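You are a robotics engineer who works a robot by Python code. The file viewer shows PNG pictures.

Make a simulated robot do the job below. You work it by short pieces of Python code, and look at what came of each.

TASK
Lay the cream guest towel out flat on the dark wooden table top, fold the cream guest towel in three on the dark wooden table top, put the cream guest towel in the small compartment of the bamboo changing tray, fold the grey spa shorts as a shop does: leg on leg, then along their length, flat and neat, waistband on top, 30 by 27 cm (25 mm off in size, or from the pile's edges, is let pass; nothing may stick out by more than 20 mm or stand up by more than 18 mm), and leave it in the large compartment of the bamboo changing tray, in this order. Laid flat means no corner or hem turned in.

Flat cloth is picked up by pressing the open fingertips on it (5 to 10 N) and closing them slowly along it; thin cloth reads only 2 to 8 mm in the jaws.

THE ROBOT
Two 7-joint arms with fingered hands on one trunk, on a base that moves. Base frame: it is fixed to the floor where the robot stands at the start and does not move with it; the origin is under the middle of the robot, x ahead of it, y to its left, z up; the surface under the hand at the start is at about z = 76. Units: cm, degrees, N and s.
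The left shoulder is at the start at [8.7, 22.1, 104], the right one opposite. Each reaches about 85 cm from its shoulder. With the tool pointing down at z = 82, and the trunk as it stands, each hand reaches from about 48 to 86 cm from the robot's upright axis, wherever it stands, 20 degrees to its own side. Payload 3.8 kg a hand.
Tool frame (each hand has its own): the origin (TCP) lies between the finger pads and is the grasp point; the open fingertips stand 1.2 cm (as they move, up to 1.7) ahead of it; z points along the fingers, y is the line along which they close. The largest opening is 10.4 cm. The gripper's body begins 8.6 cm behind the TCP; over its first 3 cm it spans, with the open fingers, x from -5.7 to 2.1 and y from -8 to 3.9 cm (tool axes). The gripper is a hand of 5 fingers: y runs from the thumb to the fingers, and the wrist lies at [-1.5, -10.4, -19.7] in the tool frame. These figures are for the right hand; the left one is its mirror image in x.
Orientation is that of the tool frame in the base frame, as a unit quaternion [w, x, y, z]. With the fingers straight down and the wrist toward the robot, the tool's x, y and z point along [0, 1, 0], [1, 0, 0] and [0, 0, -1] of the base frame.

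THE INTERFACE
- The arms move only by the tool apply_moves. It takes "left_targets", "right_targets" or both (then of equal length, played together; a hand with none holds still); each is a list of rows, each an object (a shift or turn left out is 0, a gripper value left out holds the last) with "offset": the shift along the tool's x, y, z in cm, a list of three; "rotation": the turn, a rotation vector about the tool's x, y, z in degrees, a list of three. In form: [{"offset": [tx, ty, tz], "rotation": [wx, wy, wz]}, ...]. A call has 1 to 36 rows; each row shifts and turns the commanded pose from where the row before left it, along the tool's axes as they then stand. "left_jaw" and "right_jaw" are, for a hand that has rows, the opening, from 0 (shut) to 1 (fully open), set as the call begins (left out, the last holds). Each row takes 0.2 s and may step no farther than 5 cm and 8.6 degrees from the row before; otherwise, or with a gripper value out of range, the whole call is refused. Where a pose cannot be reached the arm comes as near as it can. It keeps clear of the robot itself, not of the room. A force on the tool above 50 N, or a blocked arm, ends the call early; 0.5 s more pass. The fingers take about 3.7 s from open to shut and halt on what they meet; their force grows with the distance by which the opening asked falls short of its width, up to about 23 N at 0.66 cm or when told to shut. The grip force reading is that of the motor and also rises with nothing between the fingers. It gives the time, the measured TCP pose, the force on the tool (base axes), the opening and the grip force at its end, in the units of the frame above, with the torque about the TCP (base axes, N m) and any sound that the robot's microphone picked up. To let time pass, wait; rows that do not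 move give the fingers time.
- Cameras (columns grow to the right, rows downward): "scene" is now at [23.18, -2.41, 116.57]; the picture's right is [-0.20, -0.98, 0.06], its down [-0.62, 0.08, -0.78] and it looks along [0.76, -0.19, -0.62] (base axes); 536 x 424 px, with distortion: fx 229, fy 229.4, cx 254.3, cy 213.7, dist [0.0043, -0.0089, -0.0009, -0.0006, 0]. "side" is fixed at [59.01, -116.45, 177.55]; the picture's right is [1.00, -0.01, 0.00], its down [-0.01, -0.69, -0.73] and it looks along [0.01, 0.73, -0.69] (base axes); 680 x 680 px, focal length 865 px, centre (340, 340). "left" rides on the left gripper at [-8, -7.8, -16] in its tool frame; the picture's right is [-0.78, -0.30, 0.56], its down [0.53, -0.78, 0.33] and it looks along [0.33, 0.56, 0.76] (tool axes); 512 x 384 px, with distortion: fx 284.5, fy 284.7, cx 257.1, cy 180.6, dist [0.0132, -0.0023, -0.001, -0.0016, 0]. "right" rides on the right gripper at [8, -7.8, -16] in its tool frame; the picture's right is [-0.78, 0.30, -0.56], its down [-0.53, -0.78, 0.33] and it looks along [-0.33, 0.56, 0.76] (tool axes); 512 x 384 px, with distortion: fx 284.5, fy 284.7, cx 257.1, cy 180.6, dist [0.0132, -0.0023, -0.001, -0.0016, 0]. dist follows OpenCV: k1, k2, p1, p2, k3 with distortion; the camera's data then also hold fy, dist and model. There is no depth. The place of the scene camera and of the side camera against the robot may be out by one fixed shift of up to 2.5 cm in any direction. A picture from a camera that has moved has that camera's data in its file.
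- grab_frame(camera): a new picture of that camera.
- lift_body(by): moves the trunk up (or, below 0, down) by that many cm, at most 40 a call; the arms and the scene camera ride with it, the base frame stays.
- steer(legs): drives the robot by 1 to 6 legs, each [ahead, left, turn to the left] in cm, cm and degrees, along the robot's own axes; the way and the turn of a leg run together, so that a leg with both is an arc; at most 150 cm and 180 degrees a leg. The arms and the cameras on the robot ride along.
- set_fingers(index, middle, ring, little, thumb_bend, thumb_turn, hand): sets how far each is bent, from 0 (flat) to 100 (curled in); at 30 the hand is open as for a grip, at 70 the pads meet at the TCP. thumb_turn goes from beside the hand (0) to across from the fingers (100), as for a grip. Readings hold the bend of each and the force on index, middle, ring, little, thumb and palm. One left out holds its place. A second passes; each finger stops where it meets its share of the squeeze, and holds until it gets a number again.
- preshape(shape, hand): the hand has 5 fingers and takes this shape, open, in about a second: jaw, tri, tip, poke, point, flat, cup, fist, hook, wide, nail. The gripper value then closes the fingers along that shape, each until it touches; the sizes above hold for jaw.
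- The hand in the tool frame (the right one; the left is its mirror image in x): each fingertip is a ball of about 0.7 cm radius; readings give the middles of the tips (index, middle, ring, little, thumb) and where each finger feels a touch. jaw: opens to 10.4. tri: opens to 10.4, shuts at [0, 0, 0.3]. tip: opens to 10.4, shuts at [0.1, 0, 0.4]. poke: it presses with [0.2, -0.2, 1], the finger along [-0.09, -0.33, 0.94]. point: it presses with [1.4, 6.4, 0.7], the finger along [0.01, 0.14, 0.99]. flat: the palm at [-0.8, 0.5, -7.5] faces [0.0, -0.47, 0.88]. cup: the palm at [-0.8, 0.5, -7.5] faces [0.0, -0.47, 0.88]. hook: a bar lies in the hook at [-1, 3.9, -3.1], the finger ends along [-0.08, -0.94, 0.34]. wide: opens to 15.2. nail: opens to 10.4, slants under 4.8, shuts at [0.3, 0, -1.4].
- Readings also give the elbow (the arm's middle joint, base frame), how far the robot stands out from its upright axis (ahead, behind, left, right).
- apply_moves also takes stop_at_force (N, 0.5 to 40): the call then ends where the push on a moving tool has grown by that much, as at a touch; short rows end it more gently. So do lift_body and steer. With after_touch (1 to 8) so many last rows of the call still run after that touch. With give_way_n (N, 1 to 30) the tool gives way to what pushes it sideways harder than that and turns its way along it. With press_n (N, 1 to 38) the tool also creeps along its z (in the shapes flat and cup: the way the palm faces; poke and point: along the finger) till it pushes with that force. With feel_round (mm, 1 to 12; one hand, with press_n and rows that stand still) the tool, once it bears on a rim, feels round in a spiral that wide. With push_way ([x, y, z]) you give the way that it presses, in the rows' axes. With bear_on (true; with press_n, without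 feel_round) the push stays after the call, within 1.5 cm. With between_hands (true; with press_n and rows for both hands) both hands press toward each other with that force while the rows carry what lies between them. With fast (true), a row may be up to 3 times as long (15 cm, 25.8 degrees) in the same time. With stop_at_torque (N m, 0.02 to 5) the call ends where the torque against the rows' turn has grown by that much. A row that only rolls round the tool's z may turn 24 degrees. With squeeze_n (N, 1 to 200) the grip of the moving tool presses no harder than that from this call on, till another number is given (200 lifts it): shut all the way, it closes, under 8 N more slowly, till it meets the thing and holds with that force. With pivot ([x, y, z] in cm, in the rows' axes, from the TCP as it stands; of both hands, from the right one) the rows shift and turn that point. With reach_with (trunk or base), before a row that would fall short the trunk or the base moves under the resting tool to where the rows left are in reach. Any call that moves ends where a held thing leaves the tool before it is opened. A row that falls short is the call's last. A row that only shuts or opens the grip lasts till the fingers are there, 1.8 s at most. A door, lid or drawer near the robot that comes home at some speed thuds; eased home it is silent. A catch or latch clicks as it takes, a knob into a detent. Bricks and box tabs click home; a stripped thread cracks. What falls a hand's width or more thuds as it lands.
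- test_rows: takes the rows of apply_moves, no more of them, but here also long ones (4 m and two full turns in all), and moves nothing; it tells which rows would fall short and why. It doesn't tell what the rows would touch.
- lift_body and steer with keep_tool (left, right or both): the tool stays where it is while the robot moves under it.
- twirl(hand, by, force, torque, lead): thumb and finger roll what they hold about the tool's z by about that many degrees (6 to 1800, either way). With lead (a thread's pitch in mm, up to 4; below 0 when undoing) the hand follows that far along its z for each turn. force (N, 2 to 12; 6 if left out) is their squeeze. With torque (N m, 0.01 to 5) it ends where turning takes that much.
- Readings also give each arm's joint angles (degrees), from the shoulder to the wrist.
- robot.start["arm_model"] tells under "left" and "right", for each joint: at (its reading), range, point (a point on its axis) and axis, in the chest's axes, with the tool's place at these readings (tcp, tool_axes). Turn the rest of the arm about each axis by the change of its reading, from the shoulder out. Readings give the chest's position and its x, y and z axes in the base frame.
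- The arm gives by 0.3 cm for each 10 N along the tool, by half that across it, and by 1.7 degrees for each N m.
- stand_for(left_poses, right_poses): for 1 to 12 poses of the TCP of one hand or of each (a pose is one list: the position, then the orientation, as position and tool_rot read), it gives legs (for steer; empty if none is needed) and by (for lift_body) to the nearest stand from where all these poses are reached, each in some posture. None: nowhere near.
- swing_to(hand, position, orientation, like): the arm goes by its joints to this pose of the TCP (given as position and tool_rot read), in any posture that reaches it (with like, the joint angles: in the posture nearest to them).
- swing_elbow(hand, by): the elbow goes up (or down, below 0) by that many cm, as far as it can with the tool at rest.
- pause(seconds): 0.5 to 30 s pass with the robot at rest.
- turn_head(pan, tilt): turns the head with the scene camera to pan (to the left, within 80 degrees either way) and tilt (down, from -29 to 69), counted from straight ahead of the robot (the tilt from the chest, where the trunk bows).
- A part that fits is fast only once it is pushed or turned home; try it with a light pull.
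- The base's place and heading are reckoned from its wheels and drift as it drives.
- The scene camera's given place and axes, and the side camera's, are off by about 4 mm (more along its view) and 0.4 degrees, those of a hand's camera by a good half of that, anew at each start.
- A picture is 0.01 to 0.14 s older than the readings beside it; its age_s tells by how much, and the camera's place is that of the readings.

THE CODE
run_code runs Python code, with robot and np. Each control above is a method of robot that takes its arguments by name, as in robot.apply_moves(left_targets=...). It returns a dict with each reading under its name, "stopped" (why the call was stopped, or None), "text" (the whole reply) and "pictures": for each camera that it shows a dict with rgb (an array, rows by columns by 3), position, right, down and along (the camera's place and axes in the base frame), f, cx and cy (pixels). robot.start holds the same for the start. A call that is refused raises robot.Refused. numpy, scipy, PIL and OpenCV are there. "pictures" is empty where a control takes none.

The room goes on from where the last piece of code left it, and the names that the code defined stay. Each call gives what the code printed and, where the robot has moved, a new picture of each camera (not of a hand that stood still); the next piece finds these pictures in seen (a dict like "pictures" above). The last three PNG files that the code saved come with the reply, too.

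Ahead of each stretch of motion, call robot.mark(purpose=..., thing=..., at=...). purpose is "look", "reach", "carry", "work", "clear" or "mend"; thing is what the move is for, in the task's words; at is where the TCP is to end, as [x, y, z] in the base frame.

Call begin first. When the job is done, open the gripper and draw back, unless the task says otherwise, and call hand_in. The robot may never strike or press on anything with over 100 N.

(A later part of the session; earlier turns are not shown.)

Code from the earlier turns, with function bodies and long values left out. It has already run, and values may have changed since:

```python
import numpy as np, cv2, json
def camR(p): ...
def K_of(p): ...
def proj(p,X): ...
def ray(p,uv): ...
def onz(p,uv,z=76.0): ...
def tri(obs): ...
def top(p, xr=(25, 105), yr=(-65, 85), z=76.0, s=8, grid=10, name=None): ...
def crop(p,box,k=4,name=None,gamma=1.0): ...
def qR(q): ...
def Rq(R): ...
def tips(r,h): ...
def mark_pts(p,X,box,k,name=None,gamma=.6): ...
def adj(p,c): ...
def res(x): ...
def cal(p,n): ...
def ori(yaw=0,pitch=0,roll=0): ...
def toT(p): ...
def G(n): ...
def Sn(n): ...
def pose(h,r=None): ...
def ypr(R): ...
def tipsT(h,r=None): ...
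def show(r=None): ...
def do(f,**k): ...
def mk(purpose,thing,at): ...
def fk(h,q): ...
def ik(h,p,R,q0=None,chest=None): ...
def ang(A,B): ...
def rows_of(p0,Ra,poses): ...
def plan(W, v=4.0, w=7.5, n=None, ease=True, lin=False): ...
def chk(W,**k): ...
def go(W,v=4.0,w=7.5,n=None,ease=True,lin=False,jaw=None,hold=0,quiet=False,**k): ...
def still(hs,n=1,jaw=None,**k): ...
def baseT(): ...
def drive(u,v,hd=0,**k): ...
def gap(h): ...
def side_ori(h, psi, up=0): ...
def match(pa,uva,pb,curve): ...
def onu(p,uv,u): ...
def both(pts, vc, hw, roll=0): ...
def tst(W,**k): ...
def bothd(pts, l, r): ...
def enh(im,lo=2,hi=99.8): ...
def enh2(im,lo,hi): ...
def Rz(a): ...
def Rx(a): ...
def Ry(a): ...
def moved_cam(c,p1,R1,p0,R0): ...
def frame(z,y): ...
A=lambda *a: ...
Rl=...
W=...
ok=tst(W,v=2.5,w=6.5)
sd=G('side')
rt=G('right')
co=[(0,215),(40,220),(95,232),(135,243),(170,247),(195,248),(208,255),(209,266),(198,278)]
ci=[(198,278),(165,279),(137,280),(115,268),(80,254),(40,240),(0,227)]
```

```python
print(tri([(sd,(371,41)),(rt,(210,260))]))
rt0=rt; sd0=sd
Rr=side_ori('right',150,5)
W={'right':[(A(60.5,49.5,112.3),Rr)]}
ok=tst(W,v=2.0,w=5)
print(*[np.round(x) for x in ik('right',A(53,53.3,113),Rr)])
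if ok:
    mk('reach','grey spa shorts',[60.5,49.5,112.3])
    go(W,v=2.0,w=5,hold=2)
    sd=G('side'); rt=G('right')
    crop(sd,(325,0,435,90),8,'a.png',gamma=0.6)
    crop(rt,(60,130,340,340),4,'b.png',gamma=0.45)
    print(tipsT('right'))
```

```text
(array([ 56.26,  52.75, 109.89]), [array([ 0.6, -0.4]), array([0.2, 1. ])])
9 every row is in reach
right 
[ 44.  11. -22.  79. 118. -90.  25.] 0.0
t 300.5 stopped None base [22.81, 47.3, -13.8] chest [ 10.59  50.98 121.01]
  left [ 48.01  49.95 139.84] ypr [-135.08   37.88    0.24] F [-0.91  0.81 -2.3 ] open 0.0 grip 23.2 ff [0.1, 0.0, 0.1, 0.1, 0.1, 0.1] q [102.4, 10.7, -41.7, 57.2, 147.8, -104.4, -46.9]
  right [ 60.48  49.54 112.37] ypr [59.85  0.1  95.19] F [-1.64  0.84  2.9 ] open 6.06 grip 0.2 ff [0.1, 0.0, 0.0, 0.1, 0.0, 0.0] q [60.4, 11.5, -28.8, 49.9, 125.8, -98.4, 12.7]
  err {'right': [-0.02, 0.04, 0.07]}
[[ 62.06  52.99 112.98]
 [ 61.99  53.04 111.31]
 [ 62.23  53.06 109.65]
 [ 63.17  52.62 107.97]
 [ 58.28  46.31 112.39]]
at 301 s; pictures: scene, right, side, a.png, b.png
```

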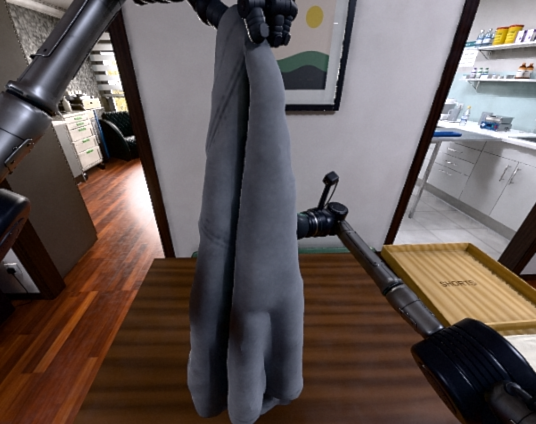

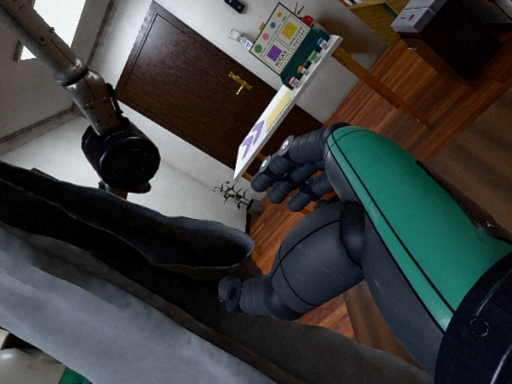

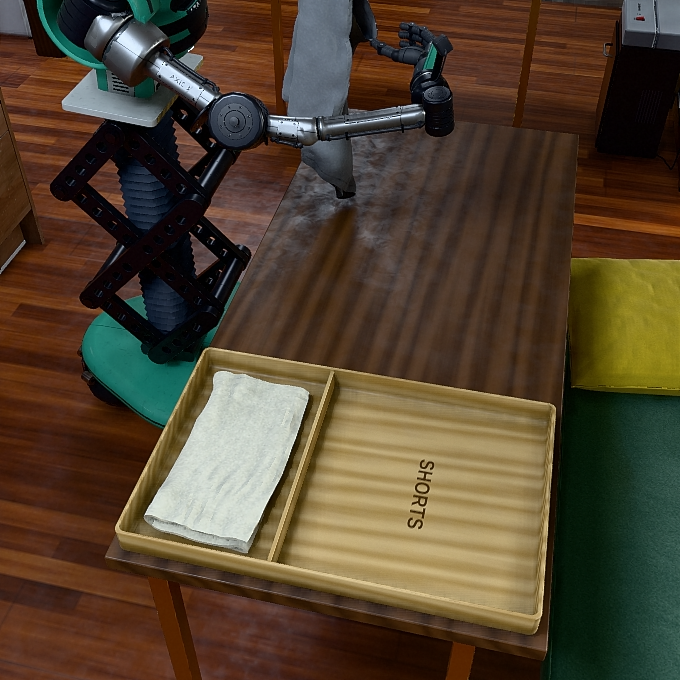

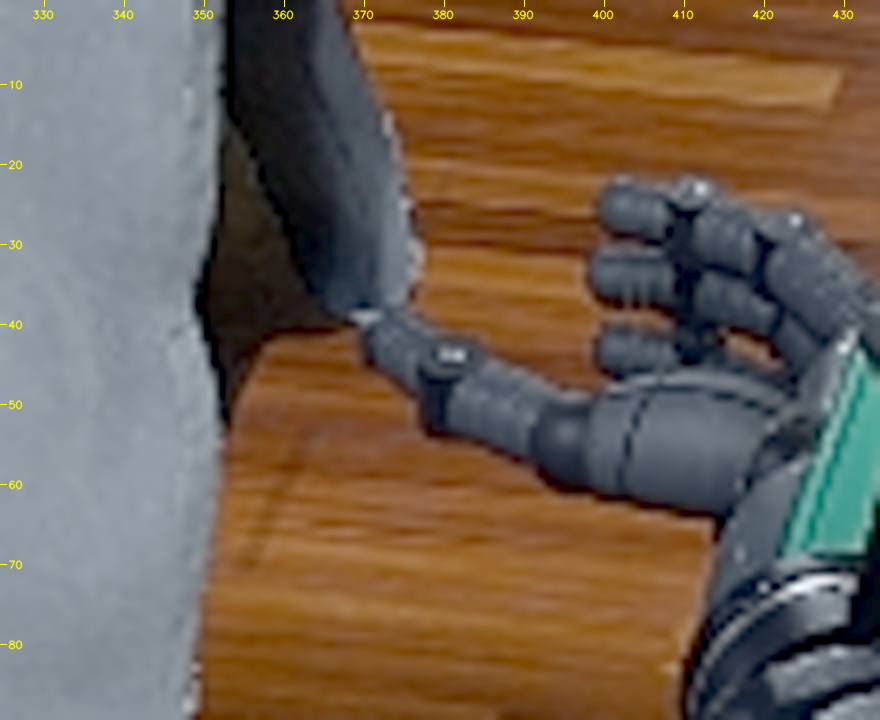

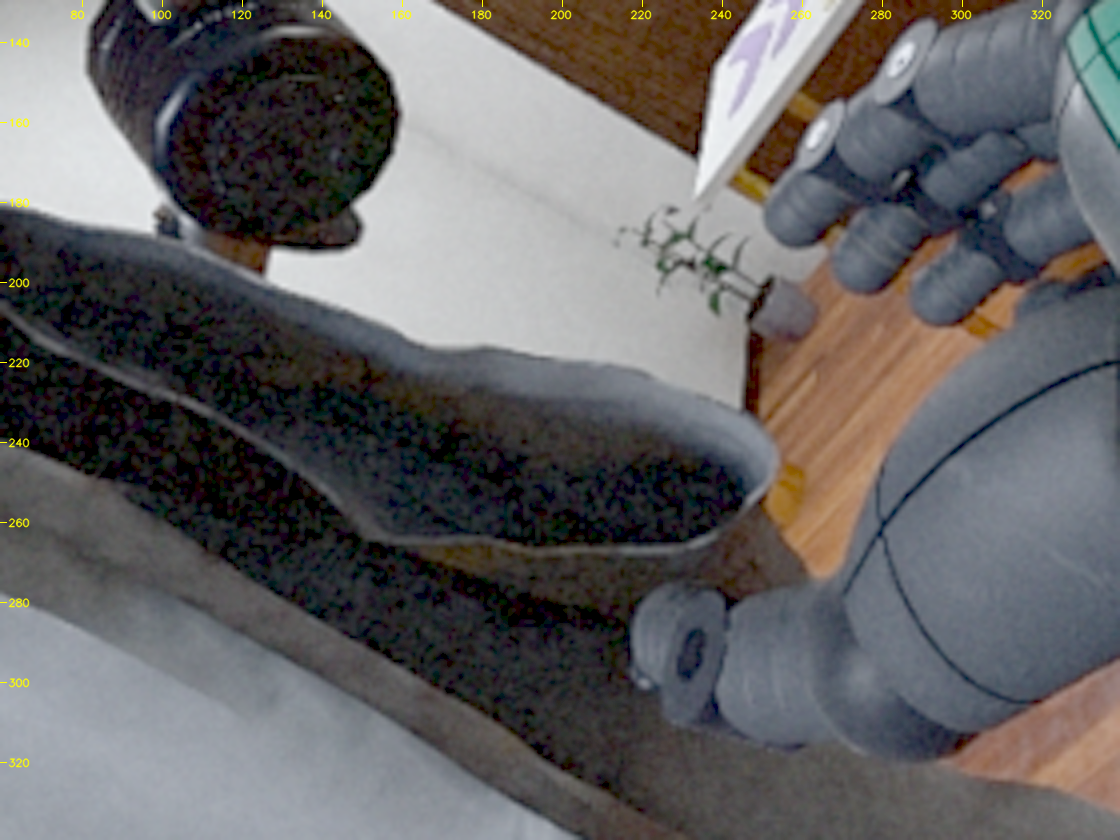

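```python
print('tip',tri([(rt0,(210,259)),(rt,(254,245))]), tri([(sd,(372,38.5)),(rt,(254,245))]))
print('inner kink',tri([(rt0,(141,278)),(rt,(154,264))]))
print('outer kink',tri([(rt0,(152,245)),(rt,(166,216))]))
print('side edge',tri([(rt0,(212,271)),(rt,(250,256))]), tri([(sd,(357,42)),(rt,(262,272))]))
ci=[(250,252),(240,262),(232,267),(200,267),(154,264),(130,244)]
co=[(254,243),(245,232),(215,222),(166,216),(120,196)]
for uv in [(200,271),(185,275),(165,276)]: print('i',match(rt0,uv,rt,ci))
for uv in [(200,249),(185,246),(165,245)]: print('o',match(rt0,uv,rt,co))
```

```text
tip (array([ 56.44,  53.37, 109.84]), [array([ 1.8, -1.5]), array([-2.7,  1.6])]) (array([ 56.02,  54.36, 109.41]), [array([0. , 0.7]), array([-1.1, -0.9])])
inner kink (array([ 52.02,  51.16, 116.28]), [array([ 0.5, -0.2]), array([-0.7,  0.2])])
outer kink (array([ 54.47,  54.25, 117.23]), [array([-1. ,  0.3]), array([ 1.5, -0.4])])
side edge (array([ 54.6 ,  54.19, 108.97]), [array([ 1.3, -1. ]), array([-1.8,  1. ])]) (array([ 53.19,  54.98, 107.32]), [array([0.6, 5. ]), array([-7.7, -4.9])])
i (array([ 55.05,  51.9 , 110.52]), array([234.73, 265.29]))
i (array([ 53.93,  51.8 , 111.93]), array([213.19, 267.  ]))
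i (array([ 53.19,  51.33, 113.95]), array([186.59, 266.13]))
o (array([ 56.19,  54.87, 111.56]), array([234.6 , 228.53]))
o (array([ 55.8 ,  54.84, 113.44]), array([214.51, 221.94]))
o (array([ 55.26,  54.15, 115.67]), array([187.91, 218.68]))
at 301 s; pictures: none, as the robot has not moved
```

```python
Rr=side_ori('right',149,3)
g=A(52.5,54.85,112.3)
W={'right':[(g-6*Rr[:,2],Rr),(g,Rr)]}
ok=tst(W,v=1.5,w=5)
if ok:
    mk('reach','grey spa shorts',g)
    go(W,v=1.5,w=5,hold=2,jaw={'right':0.68})
    sd=G('side'); rt=G('right')
    crop(sd,(325,0,435,90),8,'a.png',gamma=0.6)
    crop(rt,(80,120,360,330),4,'b.png',gamma=0.45)
    print(tipsT('right'))
```

```text
9 every row is in reach
right 
t 302.9 stopped None base [22.81, 47.3, -13.7] chest [ 10.6   50.99 121.01]
  left [ 48.01  49.96 139.83] ypr [-135.08   37.88    0.24] F [-0.96  1.   -2.2 ] open 0.0 grip 22.9 ff [0.1, 0.0, 0.0, 0.1, 0.0, 0.0] q [102.3, 10.7, -41.7, 57.2, 147.8, -104.4, -46.9]
  right [ 52.49  54.85 112.24] ypr [59.29  0.14 92.68] F [-1.91  0.67  2.7 ] open 6.79 grip 0.0 ff [0.0, 0.0, 0.0, 0.0, 0.0, 0.0] q [45.6, 14.9, -29.6, 80.7, 122.1, -84.6, 21.9]
  err {'right': [-0.01, -0.0, -0.06]}
[[ 54.33  58.67 112.9 ]
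 [ 54.25  58.74 111.15]
 [ 54.7   58.6  109.54]
 [ 55.64  58.13 107.88]
 [ 49.96  51.25 112.19]]
at 303 s; pictures: scene, right, side, a.png, b.png
```

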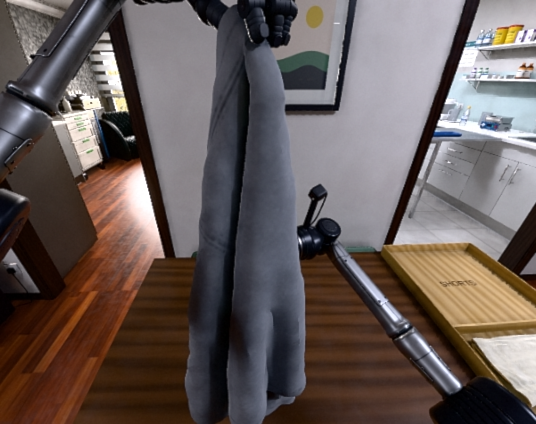

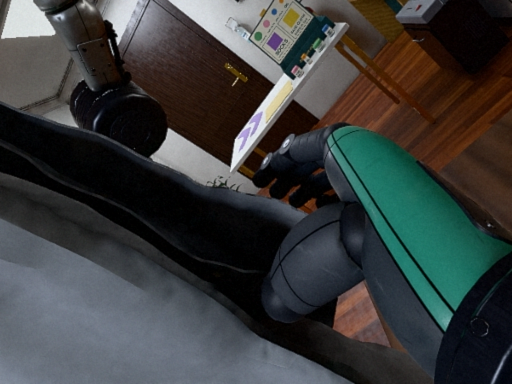

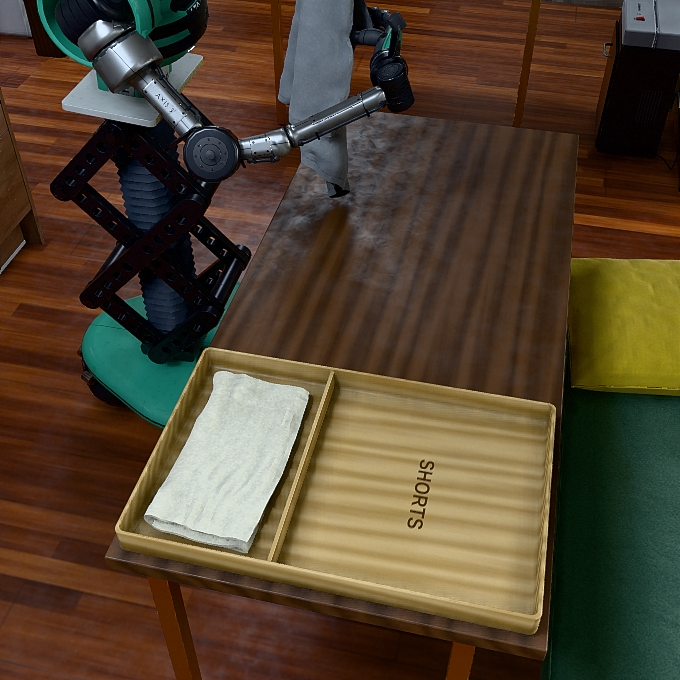

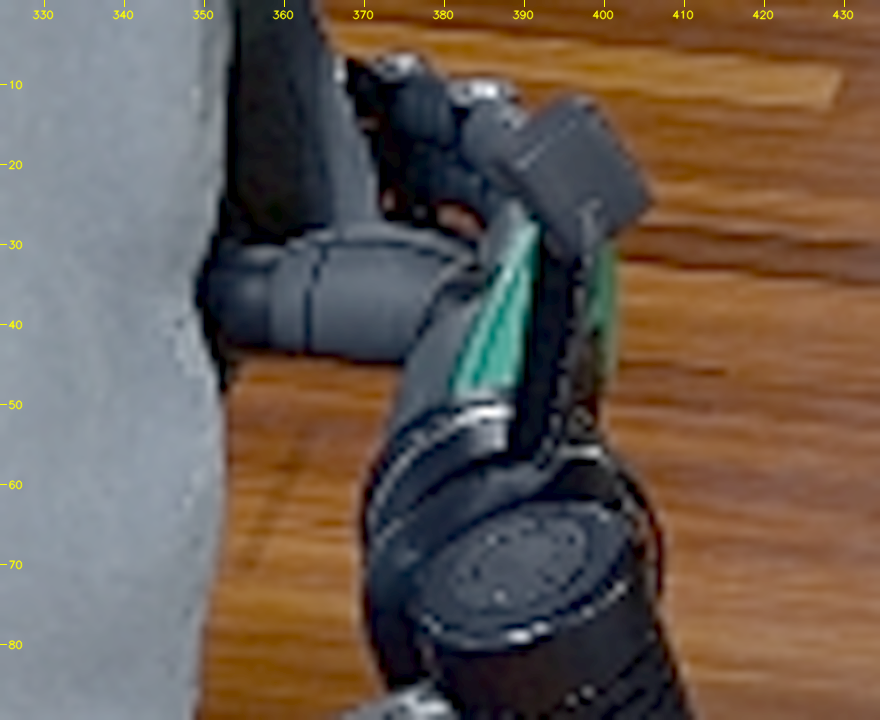

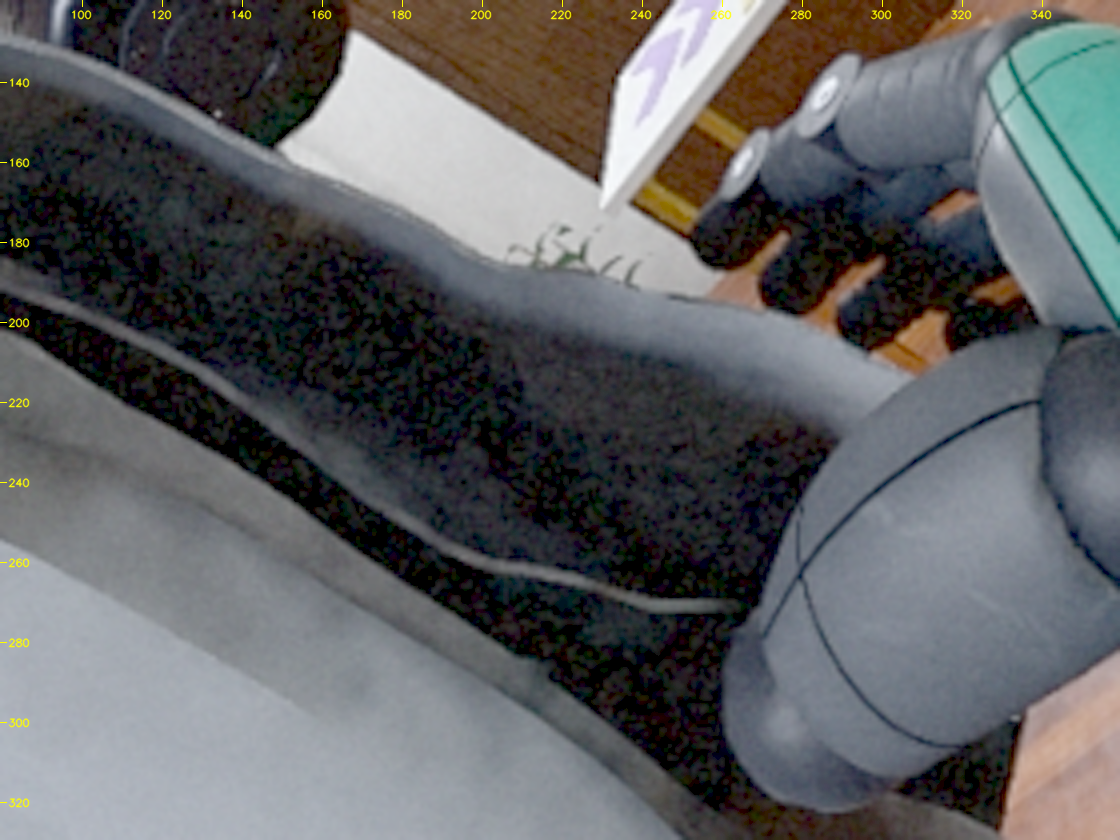

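```python
still(['right'],n=11,jaw={'right':0.0})
show(); print(gap('right'),gap('left'))
rt=G('right'); crop(rt,(80,120,360,330),4,'b.png',gamma=0.45)
```

```text
t 312.1 stopped None base [22.81, 47.3, -13.7] chest [ 10.6   50.99 121.01]
  left [ 48.01  49.96 139.83] ypr [-135.08   37.88    0.24] F [-0.82  0.83 -2.5 ] open 0.0 grip 22.9 ff [0.0, 0.0, 0.0, 0.0, 0.0, 0.0] q [102.3, 10.7, -41.7, 57.2, 147.8, -104.4, -46.9]
  right [ 52.5   54.84 112.25] ypr [59.37  0.06 92.65] F [-1.88  0.99  2.7 ] open 0.0 grip 23.1 ff [0.1, 0.1, 0.0, 0.1, 0.1, 0.1] q [45.6, 14.9, -29.6, 80.6, 122.1, -84.7, 21.8]
[1.14 0.97 0.8 ] [1.1  1.08 0.95]
at 312 s; pictures: scene, right, side, b.png
```

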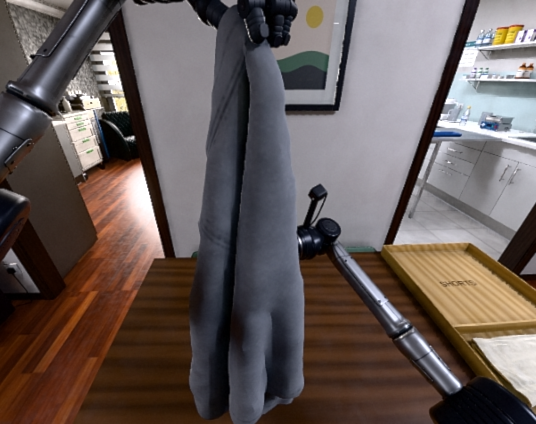

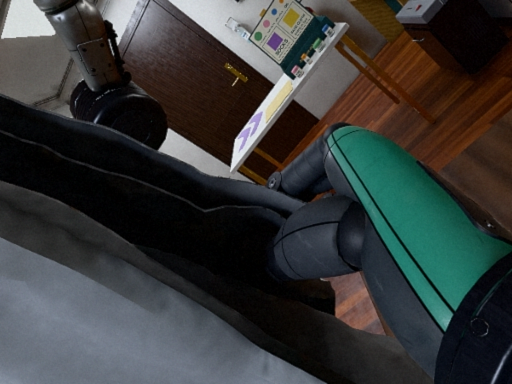

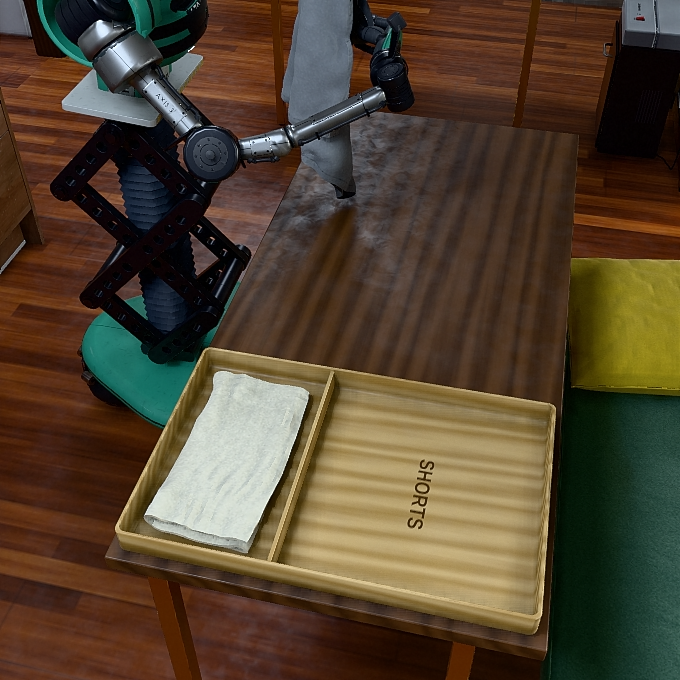

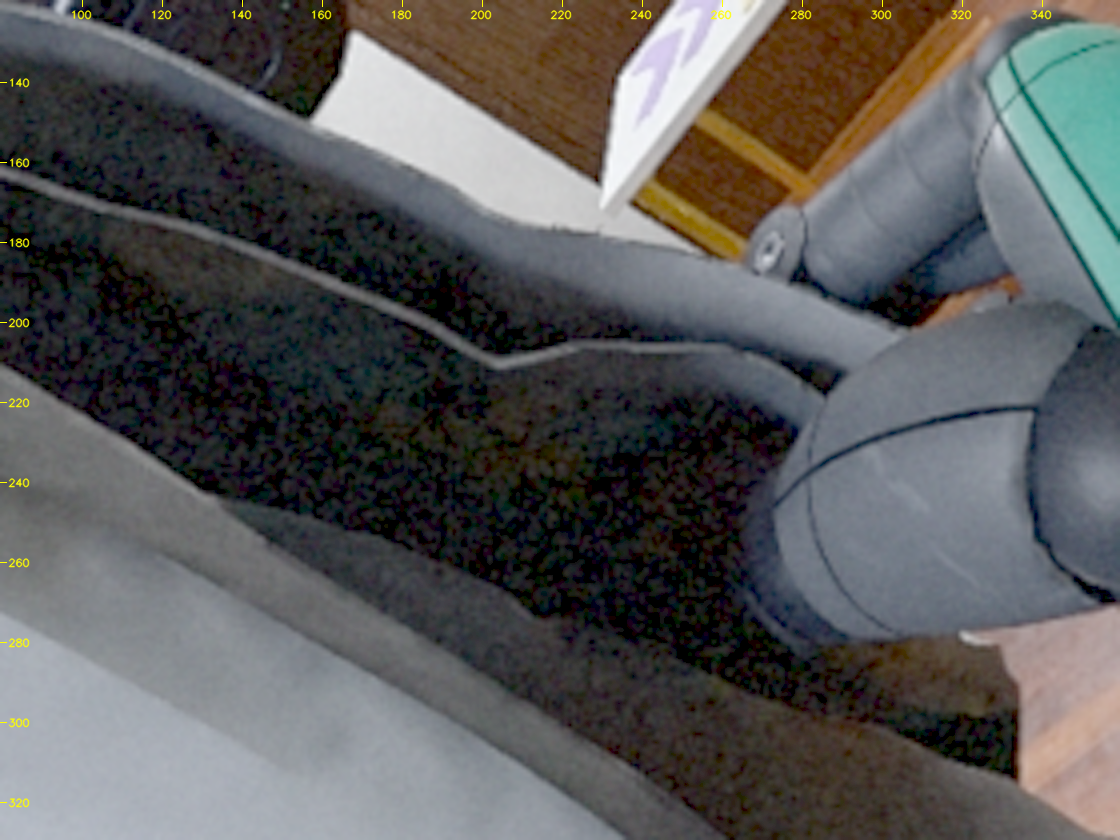

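```python
seedsL=[None,[70,10,-20,80,0,-80,40],[60,0,0,70,-40,-80,60],[90,20,-50,70,10,-100,60]]
for p in ([74,60,139],[72,56,139],[70,62,139]):
  for yaw,pit in ((50,60),(65,70),(75,80),(60,45)):
    best=None
    for s in seedsL:
        q,e=ik('left',A(*p),ori(yaw,pit,0),q0=None if s is None else np.array(s,float))
        if best is None or e<best[1]-0.05: best=(q,e)
    print(p,yaw,pit,np.round(best[0]),np.round(best[1],1))
for p in ([67,57,112],[58,58,112],[64,52,112],[55,53,112]):
  for psi in (10,-5,-20):
    q,e=ik('right',A(*p),side_ori('right',psi,5),q0=np.array([40,0,30,80,40,30,40.]))
    print(p,psi,np.round(q),np.round(e,1))
```

```text
[74, 60, 139] 50 60 [  94.   -7.  -50.   62.  -41. -104.   52.] 0.0
[74, 60, 139] 65 70 [ 100.  -15.  -59.   38.  -48. -106.   60.] 0.0
[74, 60, 139] 75 80 [ 107.  -21.  -89.   20.  -26. -108.   69.] 0.9
[74, 60, 139] 60 45 [ 111.  -21.  -45.   25.  -30. -106.   61.] 0.0
[72, 56, 139] 50 60 [  96.  -12.  -52.   59.  -41. -108.   53.] 0.0
[72, 56, 139] 65 70 [ 105.  -21.  -67.   32.  -38. -110.   63.] 0.0
[72, 56, 139] 75 80 [ 106.  -21.  -85.   28.  -31. -113.   64.] 1.7
[72, 56, 139] 60 45 [ 123.  -21.  -88.   24.   20. -110.   71.] 0.5
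[70, 62, 139] 50 60 [  90.   -2.  -49.   78.  -43. -110.   45.] 0.0
[70, 62, 139] 65 70 [  94.   -6.  -58.   62.  -53. -113.   49.] 0.0
[70, 62, 139] 75 80 [  95.   -9.  -64.   50.  -60. -113.   51.] 0.0
[70, 62, 139] 60 45 [  96.  -17.  -32.   55.  -54. -113.   44.] 0.0
[67, 57, 112] 10 [ 24. -21. -44.  89.  93.  75. -24.] 0.0
[67, 57, 112] -5 [ 43. -21. -54.  71. 102. 101. -17.] 0.0
[67, 57, 112] -20 [ 51. -21. -58.  62. 108. 113. -14.] 3.4
[58, 58, 112] 10 [ 10. -21. -53. 101.  83.  78. -28.] 0.0
[58, 58, 112] -5 [ 30. -21. -60.  85.  91. 106. -24.] 0.0
[58, 58, 112] -20 [ 33. -21. -59.  80.  88. 113. -24.] 4.1
[64, 52, 112] 10 [ 10. -21. -40. 104.  87.  64. -29.] 0.0
[64, 52, 112] -5 [ 24. -21. -45.  89.  86.  89. -24.] 0.0
[64, 52, 112] -20 [ 42. -21. -52.  71.  95. 113. -20.] 0.1
[55, 53, 112] 10 [ -8. -21. -51. 115.  74.  65. -29.] 0.0
[55, 53, 112] -5 [  9. -21. -54. 101.  75.  91. -28.] 0.0
[55, 53, 112] -20 [ 25. -21. -57.  88.  79. 113. -28.] 0.8
at 312 s; pictures: none, as the robot has not moved
```

```python
mk('mend','grey spa shorts',[62,48,112])
still(['right'],n=4,jaw={'right':0.62})
go({'right':[(A(60,50.5,112),side_ori('right',149,3)),(A(65,43,111),side_ori('right',135,3))]},v=2.5,w=6,quiet=True)
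W={'left':[(A(58,54,139.5),ori(-45,45,0)),(A(72,60,139),ori(62,64,0))],
   'right':[(A(60,31,110),side_ori('right',70,3)),(A(54,49,111),side_ori('right',8,3))]}
ok=tst(W,v=3,w=7.3)
if ok:
    mk('mend','grey spa shorts',[54,49,111])
    go(W,v=3,w=7.3)
    do(robot.pause,seconds=1.5)
    print(gap('left'))
    sc=G('scene'); crop(sc,(140,20,390,400),3,'a.png',gamma=0.65)
    rt=G('right'); crop(rt,(0,50,400,384),2.5,'c.png',gamma=0.6)
```

```text
30 right hand would fall short: row 21, 22, 23, 24 (row 21: joint 4 at its end (1 is at the shoulder); short by 0.6 cm and 2.0 degrees; another posture of the arm reaches the last pose; with reach_with the robot looks for a place from which the rows are in reach)
left
at 316 s; pictures: scene, right, side
```

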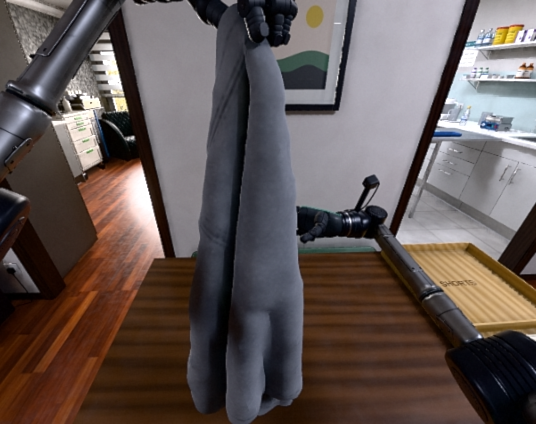

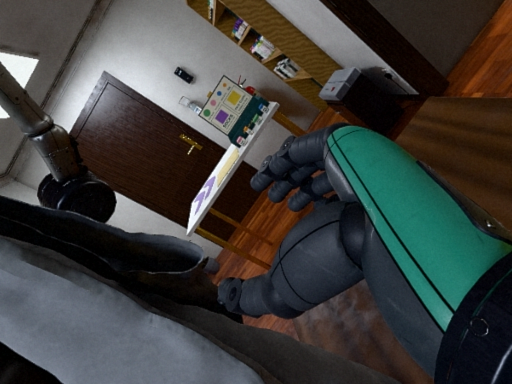

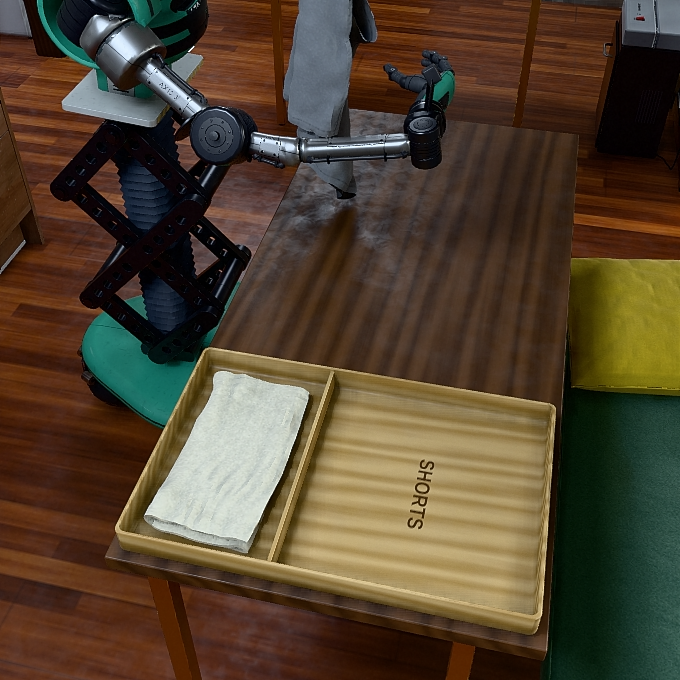

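```python
W={'left':[(A(58,54,139.5),ori(-45,45,0)),(A(72,60,139),ori(62,64,0))],
   'right':[(A(66,31,106),side_ori('right',70,3)),(A(57,46,108),side_ori('right',12,3))]}
ok=tst(W,v=3,w=7.3)
if ok:
    mk('mend','grey spa shorts',[57,46,108])
    go(W,v=3,w=7.3)
    do(robot.pause,seconds=1.5)
    print(gap('left'))
    sc=G('scene'); crop(sc,(140,20,390,400),3,'a.png',gamma=0.65)
    rt=G('right'); crop(rt,(0,50,400,384),2.5,'c.png',gamma=0.6)
```

```text
30 every row is in reach
left 
t 326.6 stopped None base [22.81, 47.3, -13.7] chest [ 10.57  51.   121.09]
  left [ 71.93  59.97 139.08] ypr [62.02 63.89 -0.07] F [ 1.26 -3.09 -4.2 ] open 0.0 grip 23.6 ff [0.0, 0.0, 0.0, 0.0, 0.0, 0.0] q [127.4, -8.3, -111.6, 51.4, 28.1, -115.1, 82.6]
  right [ 57.01  46.04 107.95] ypr [-78.2    0.04  92.76] F [-0.74 -1.21  1.  ] open 6.53 grip 0.0 ff [0.0, 0.0, 0.0, 0.0, 0.0, 0.0] q [24.1, 16.5, -62.5, 122.8, 111.9, 96.6, -23.6]
  err {'left': [-0.07, -0.03, 0.08], 'right': [0.01, 0.04, -0.05]}
[1.1  1.08 0.95]
at 329 s; pictures: scene, right, left, side, a.png, c.png
```

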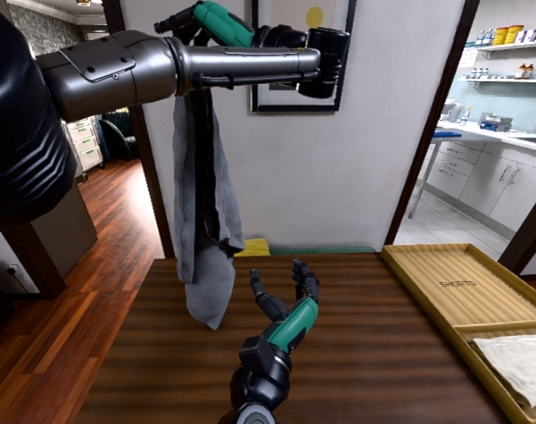

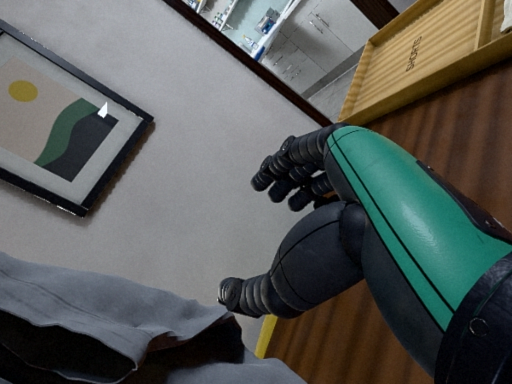

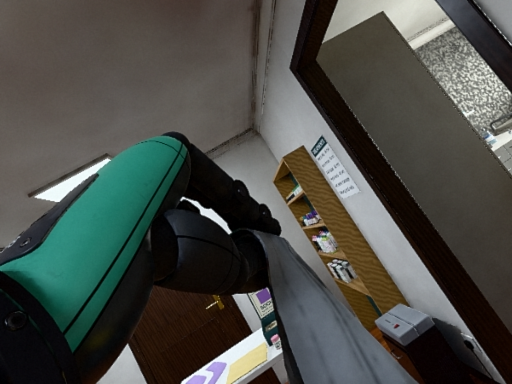

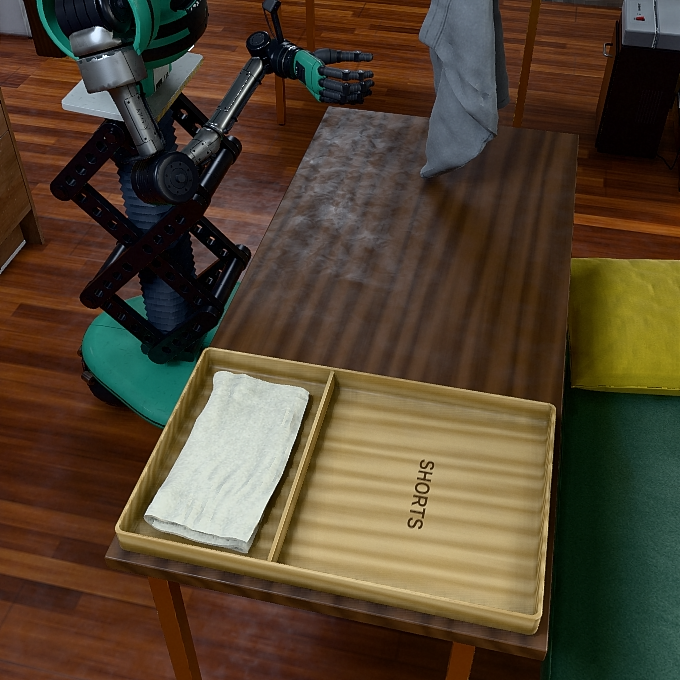

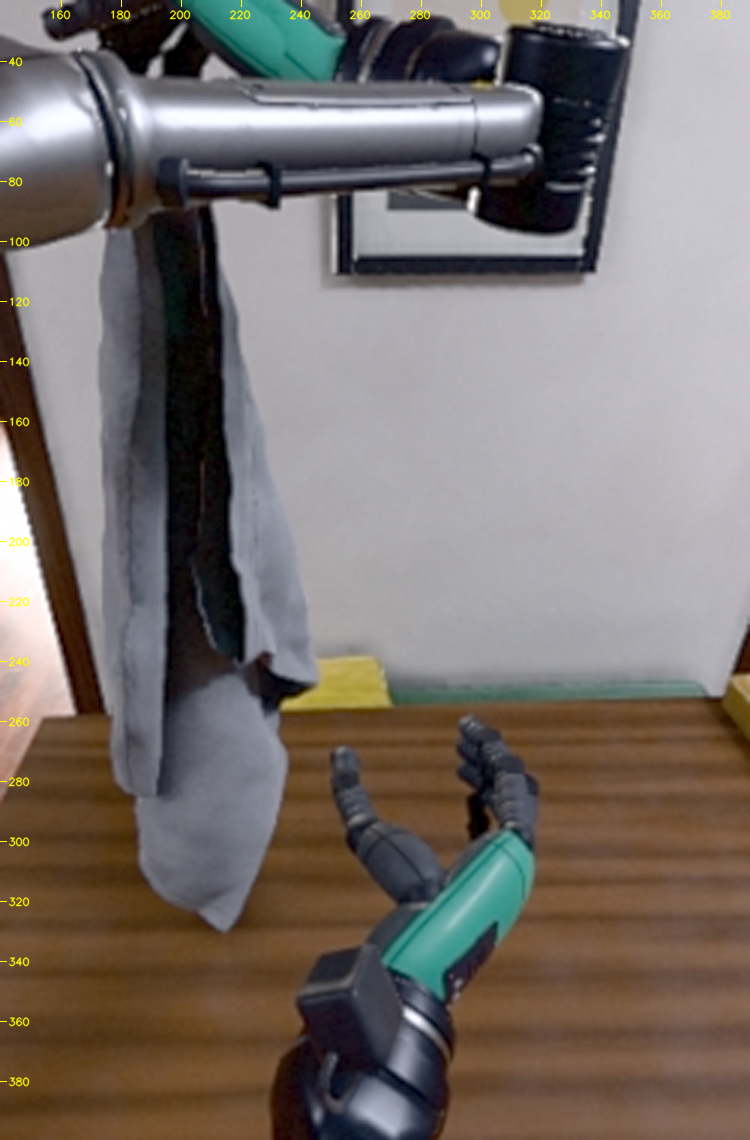

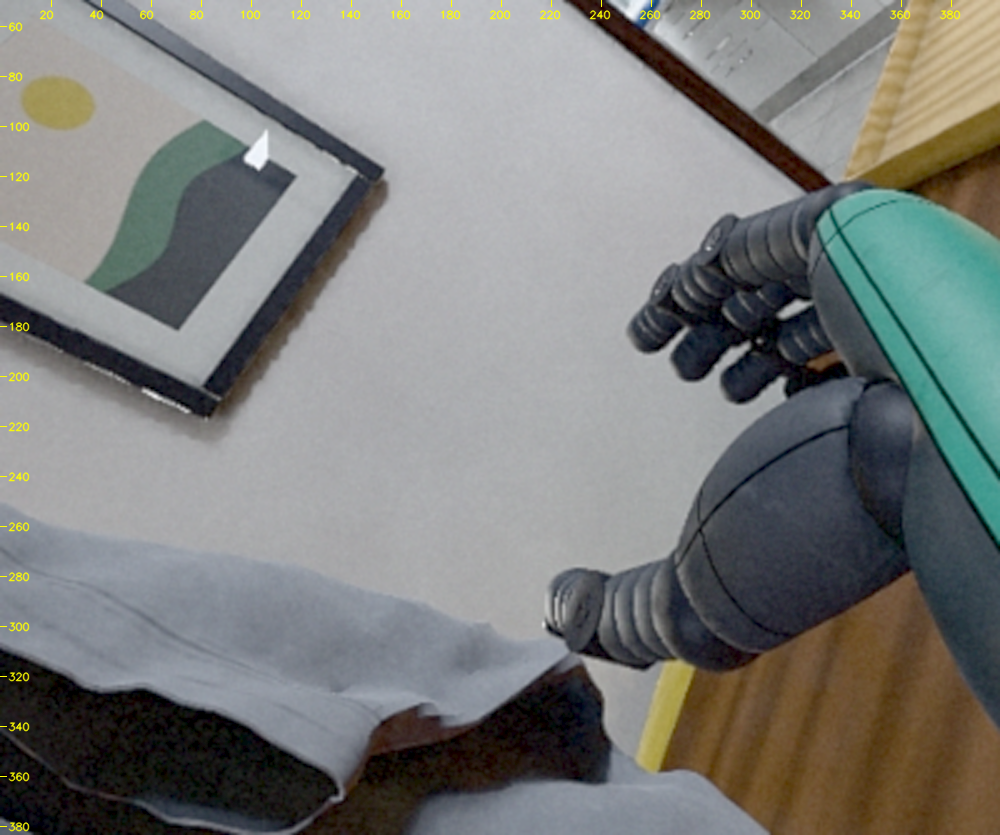

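```python
sc=G('scene'); rt=G('right'); sd=G('side')
crop(sc,(185,170,255,265),10,'a.png',gamma=0.55)
crop(rt,(0,280,200,384),5,'b.png',gamma=0.5)
crop(sd,(400,0,480,80),10,'c.png',gamma=0.7)
```

```text
at 333 s; pictures: a.png, b.png, c.png
```

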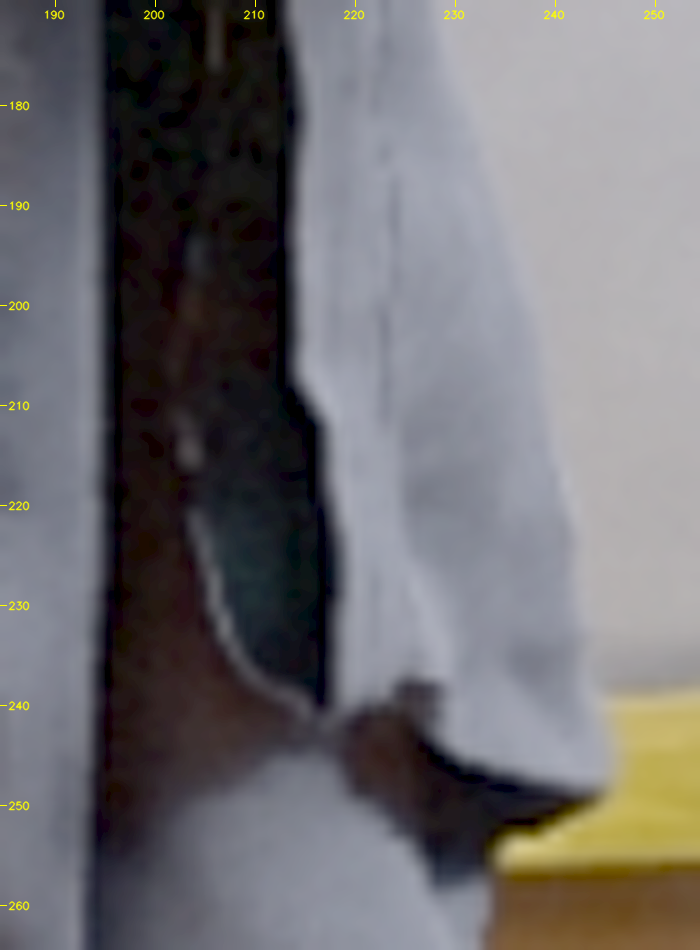

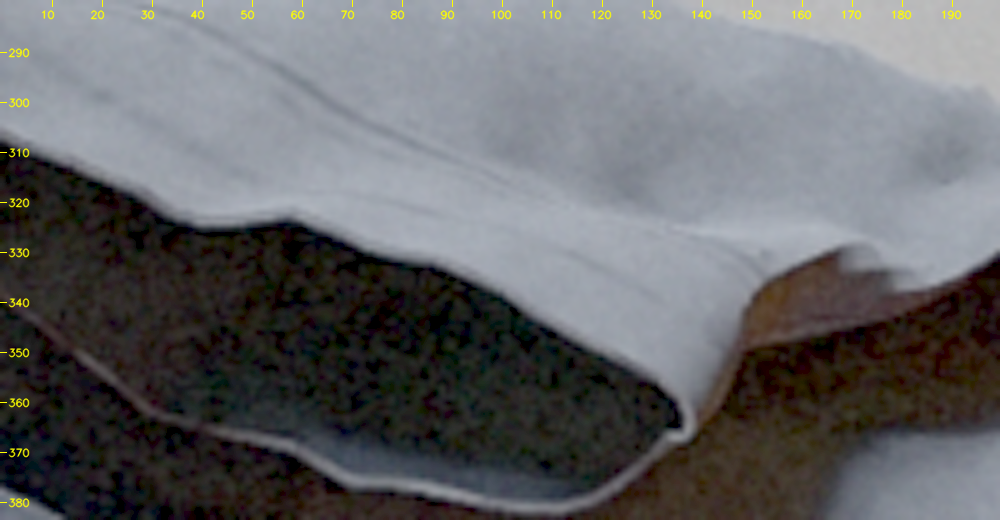

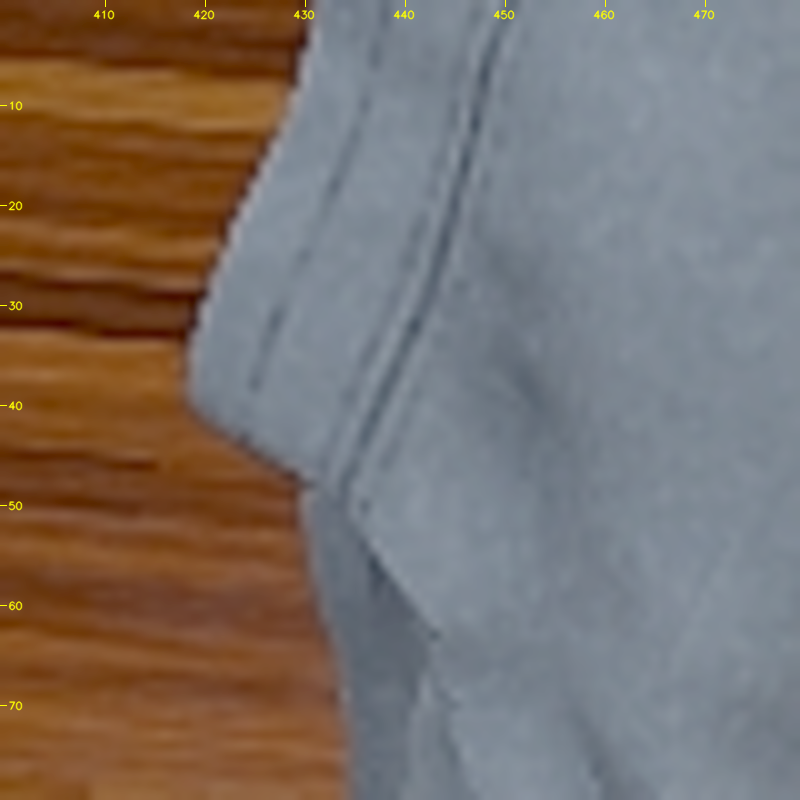

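```python
print('tip',tri([(sc,(217,242)),(rt,(138,366)),(sd,(418.5,40))]))
print('line',tri([(sc,(222,240)),(rt,(152,336)),(sd,(433.5,49))]))
ci=[(133,368),(120,379),(105,381),(70,376),(58,369),(30,362),(5,341)]
co=[(136,362),(125,353),(100,339),(85,332),(58,323),(40,325),(0,308)]
for uv in [(209,237),(206,229),(204,220),(202.5,210)]: print('i',match(sc,uv,rt,ci))
for uv in [(217.5,233),(217.5,225),(216.5,213),(213.5,207)]: print('o',match(sc,uv,rt,co))
```

```text
tip (array([ 64.31,  57.23, 108.86]), [array([0.2, 0. ]), array([-0.9,  0.7]), array([0.1, 0.1])])
line (array([ 67.2 ,  56.14, 107.86]), [array([ 1.8, -2.4]), array([0.6, 7.4]), array([-0.9,  0.4])])
i (array([ 64.05,  58.61, 110.39]), array([106.06, 380.86]))
i (array([ 67.93,  59.84, 109.72]), array([105.15, 380.98]))
i (array([ 77.23,  61.92, 106.37]), array([124.38, 375.3 ]))
i (array([ 68.83,  60.31, 113.85]), array([ 50.12, 367.03]))
o (array([ 66.6 ,  57.33, 109.5 ]), array([126.71, 354.4 ]))
o (array([ 67.41,  57.28, 110.98]), array([109.3 , 344.21]))
o (array([ 69.28,  57.53, 112.82]), array([ 86.58, 332.74]))
o (array([ 74.14,  58.75, 111.71]), array([ 93.37, 335.9 ]))
at 333 s; pictures: none, as the robot has not moved
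```

```python
Rr=side_ori('right',0,3)
g=A(67.9,58.2,111.3)
W={'right':[(g-7*Rr[:,2],Rr),(g,Rr)]}
ok=tst(W,v=2,w=5)
if ok:
    mk('reach','grey spa shorts',g)
    go(W,v=2,w=5,hold=2,jaw={'right':0.58})
    sd=G('side'); rt=G('right'); sc=G('scene')
    crop(sc,(165,170,265,290),8,'a.png',gamma=0.55)
    crop(rt,(80,120,360,330),4,'b.png',gamma=0.45)
    crop(sd,(380,0,480,80),9,'c.png',gamma=0.7)
    print(tipsT('right'))
```

```text
13 every row is in reach
right 
t 336.0 stopped None base [22.81, 47.3, -13.8] chest [ 10.61  51.01 121.04]
  left [ 72.02  59.99 139.1 ] ypr [61.94 63.95 -0.02] F [ 1.21 -2.9  -4.5 ] open 0.0 grip 22.7 ff [0.0, 0.0, 0.0, 0.0, 0.0, 0.1] q [127.5, -8.3, -111.5, 51.3, 28.0, -114.9, 82.4]
  right [ 67.88  58.21 111.34] ypr [-89.82  -0.05  93.26] F [-0.59 -0.96  0.5 ] open 5.97 grip 0.1 ff [0.1, 0.0, 0.0, 0.0, 0.0, 0.0] q [60.4, -11.3, -74.2, 73.0, 134.2, 112.3, -8.7]
  err {'right': [-0.02, 0.01, 0.04]}
[[ 68.24  54.55 111.95]
 [ 68.27  54.51 110.27]
 [ 68.12  54.37 108.49]
 [ 66.91  54.21 107.13]
 [ 68.15  61.99 111.31]]
at 336 s; pictures: scene, right, side, a.png, b.png, c.png
```

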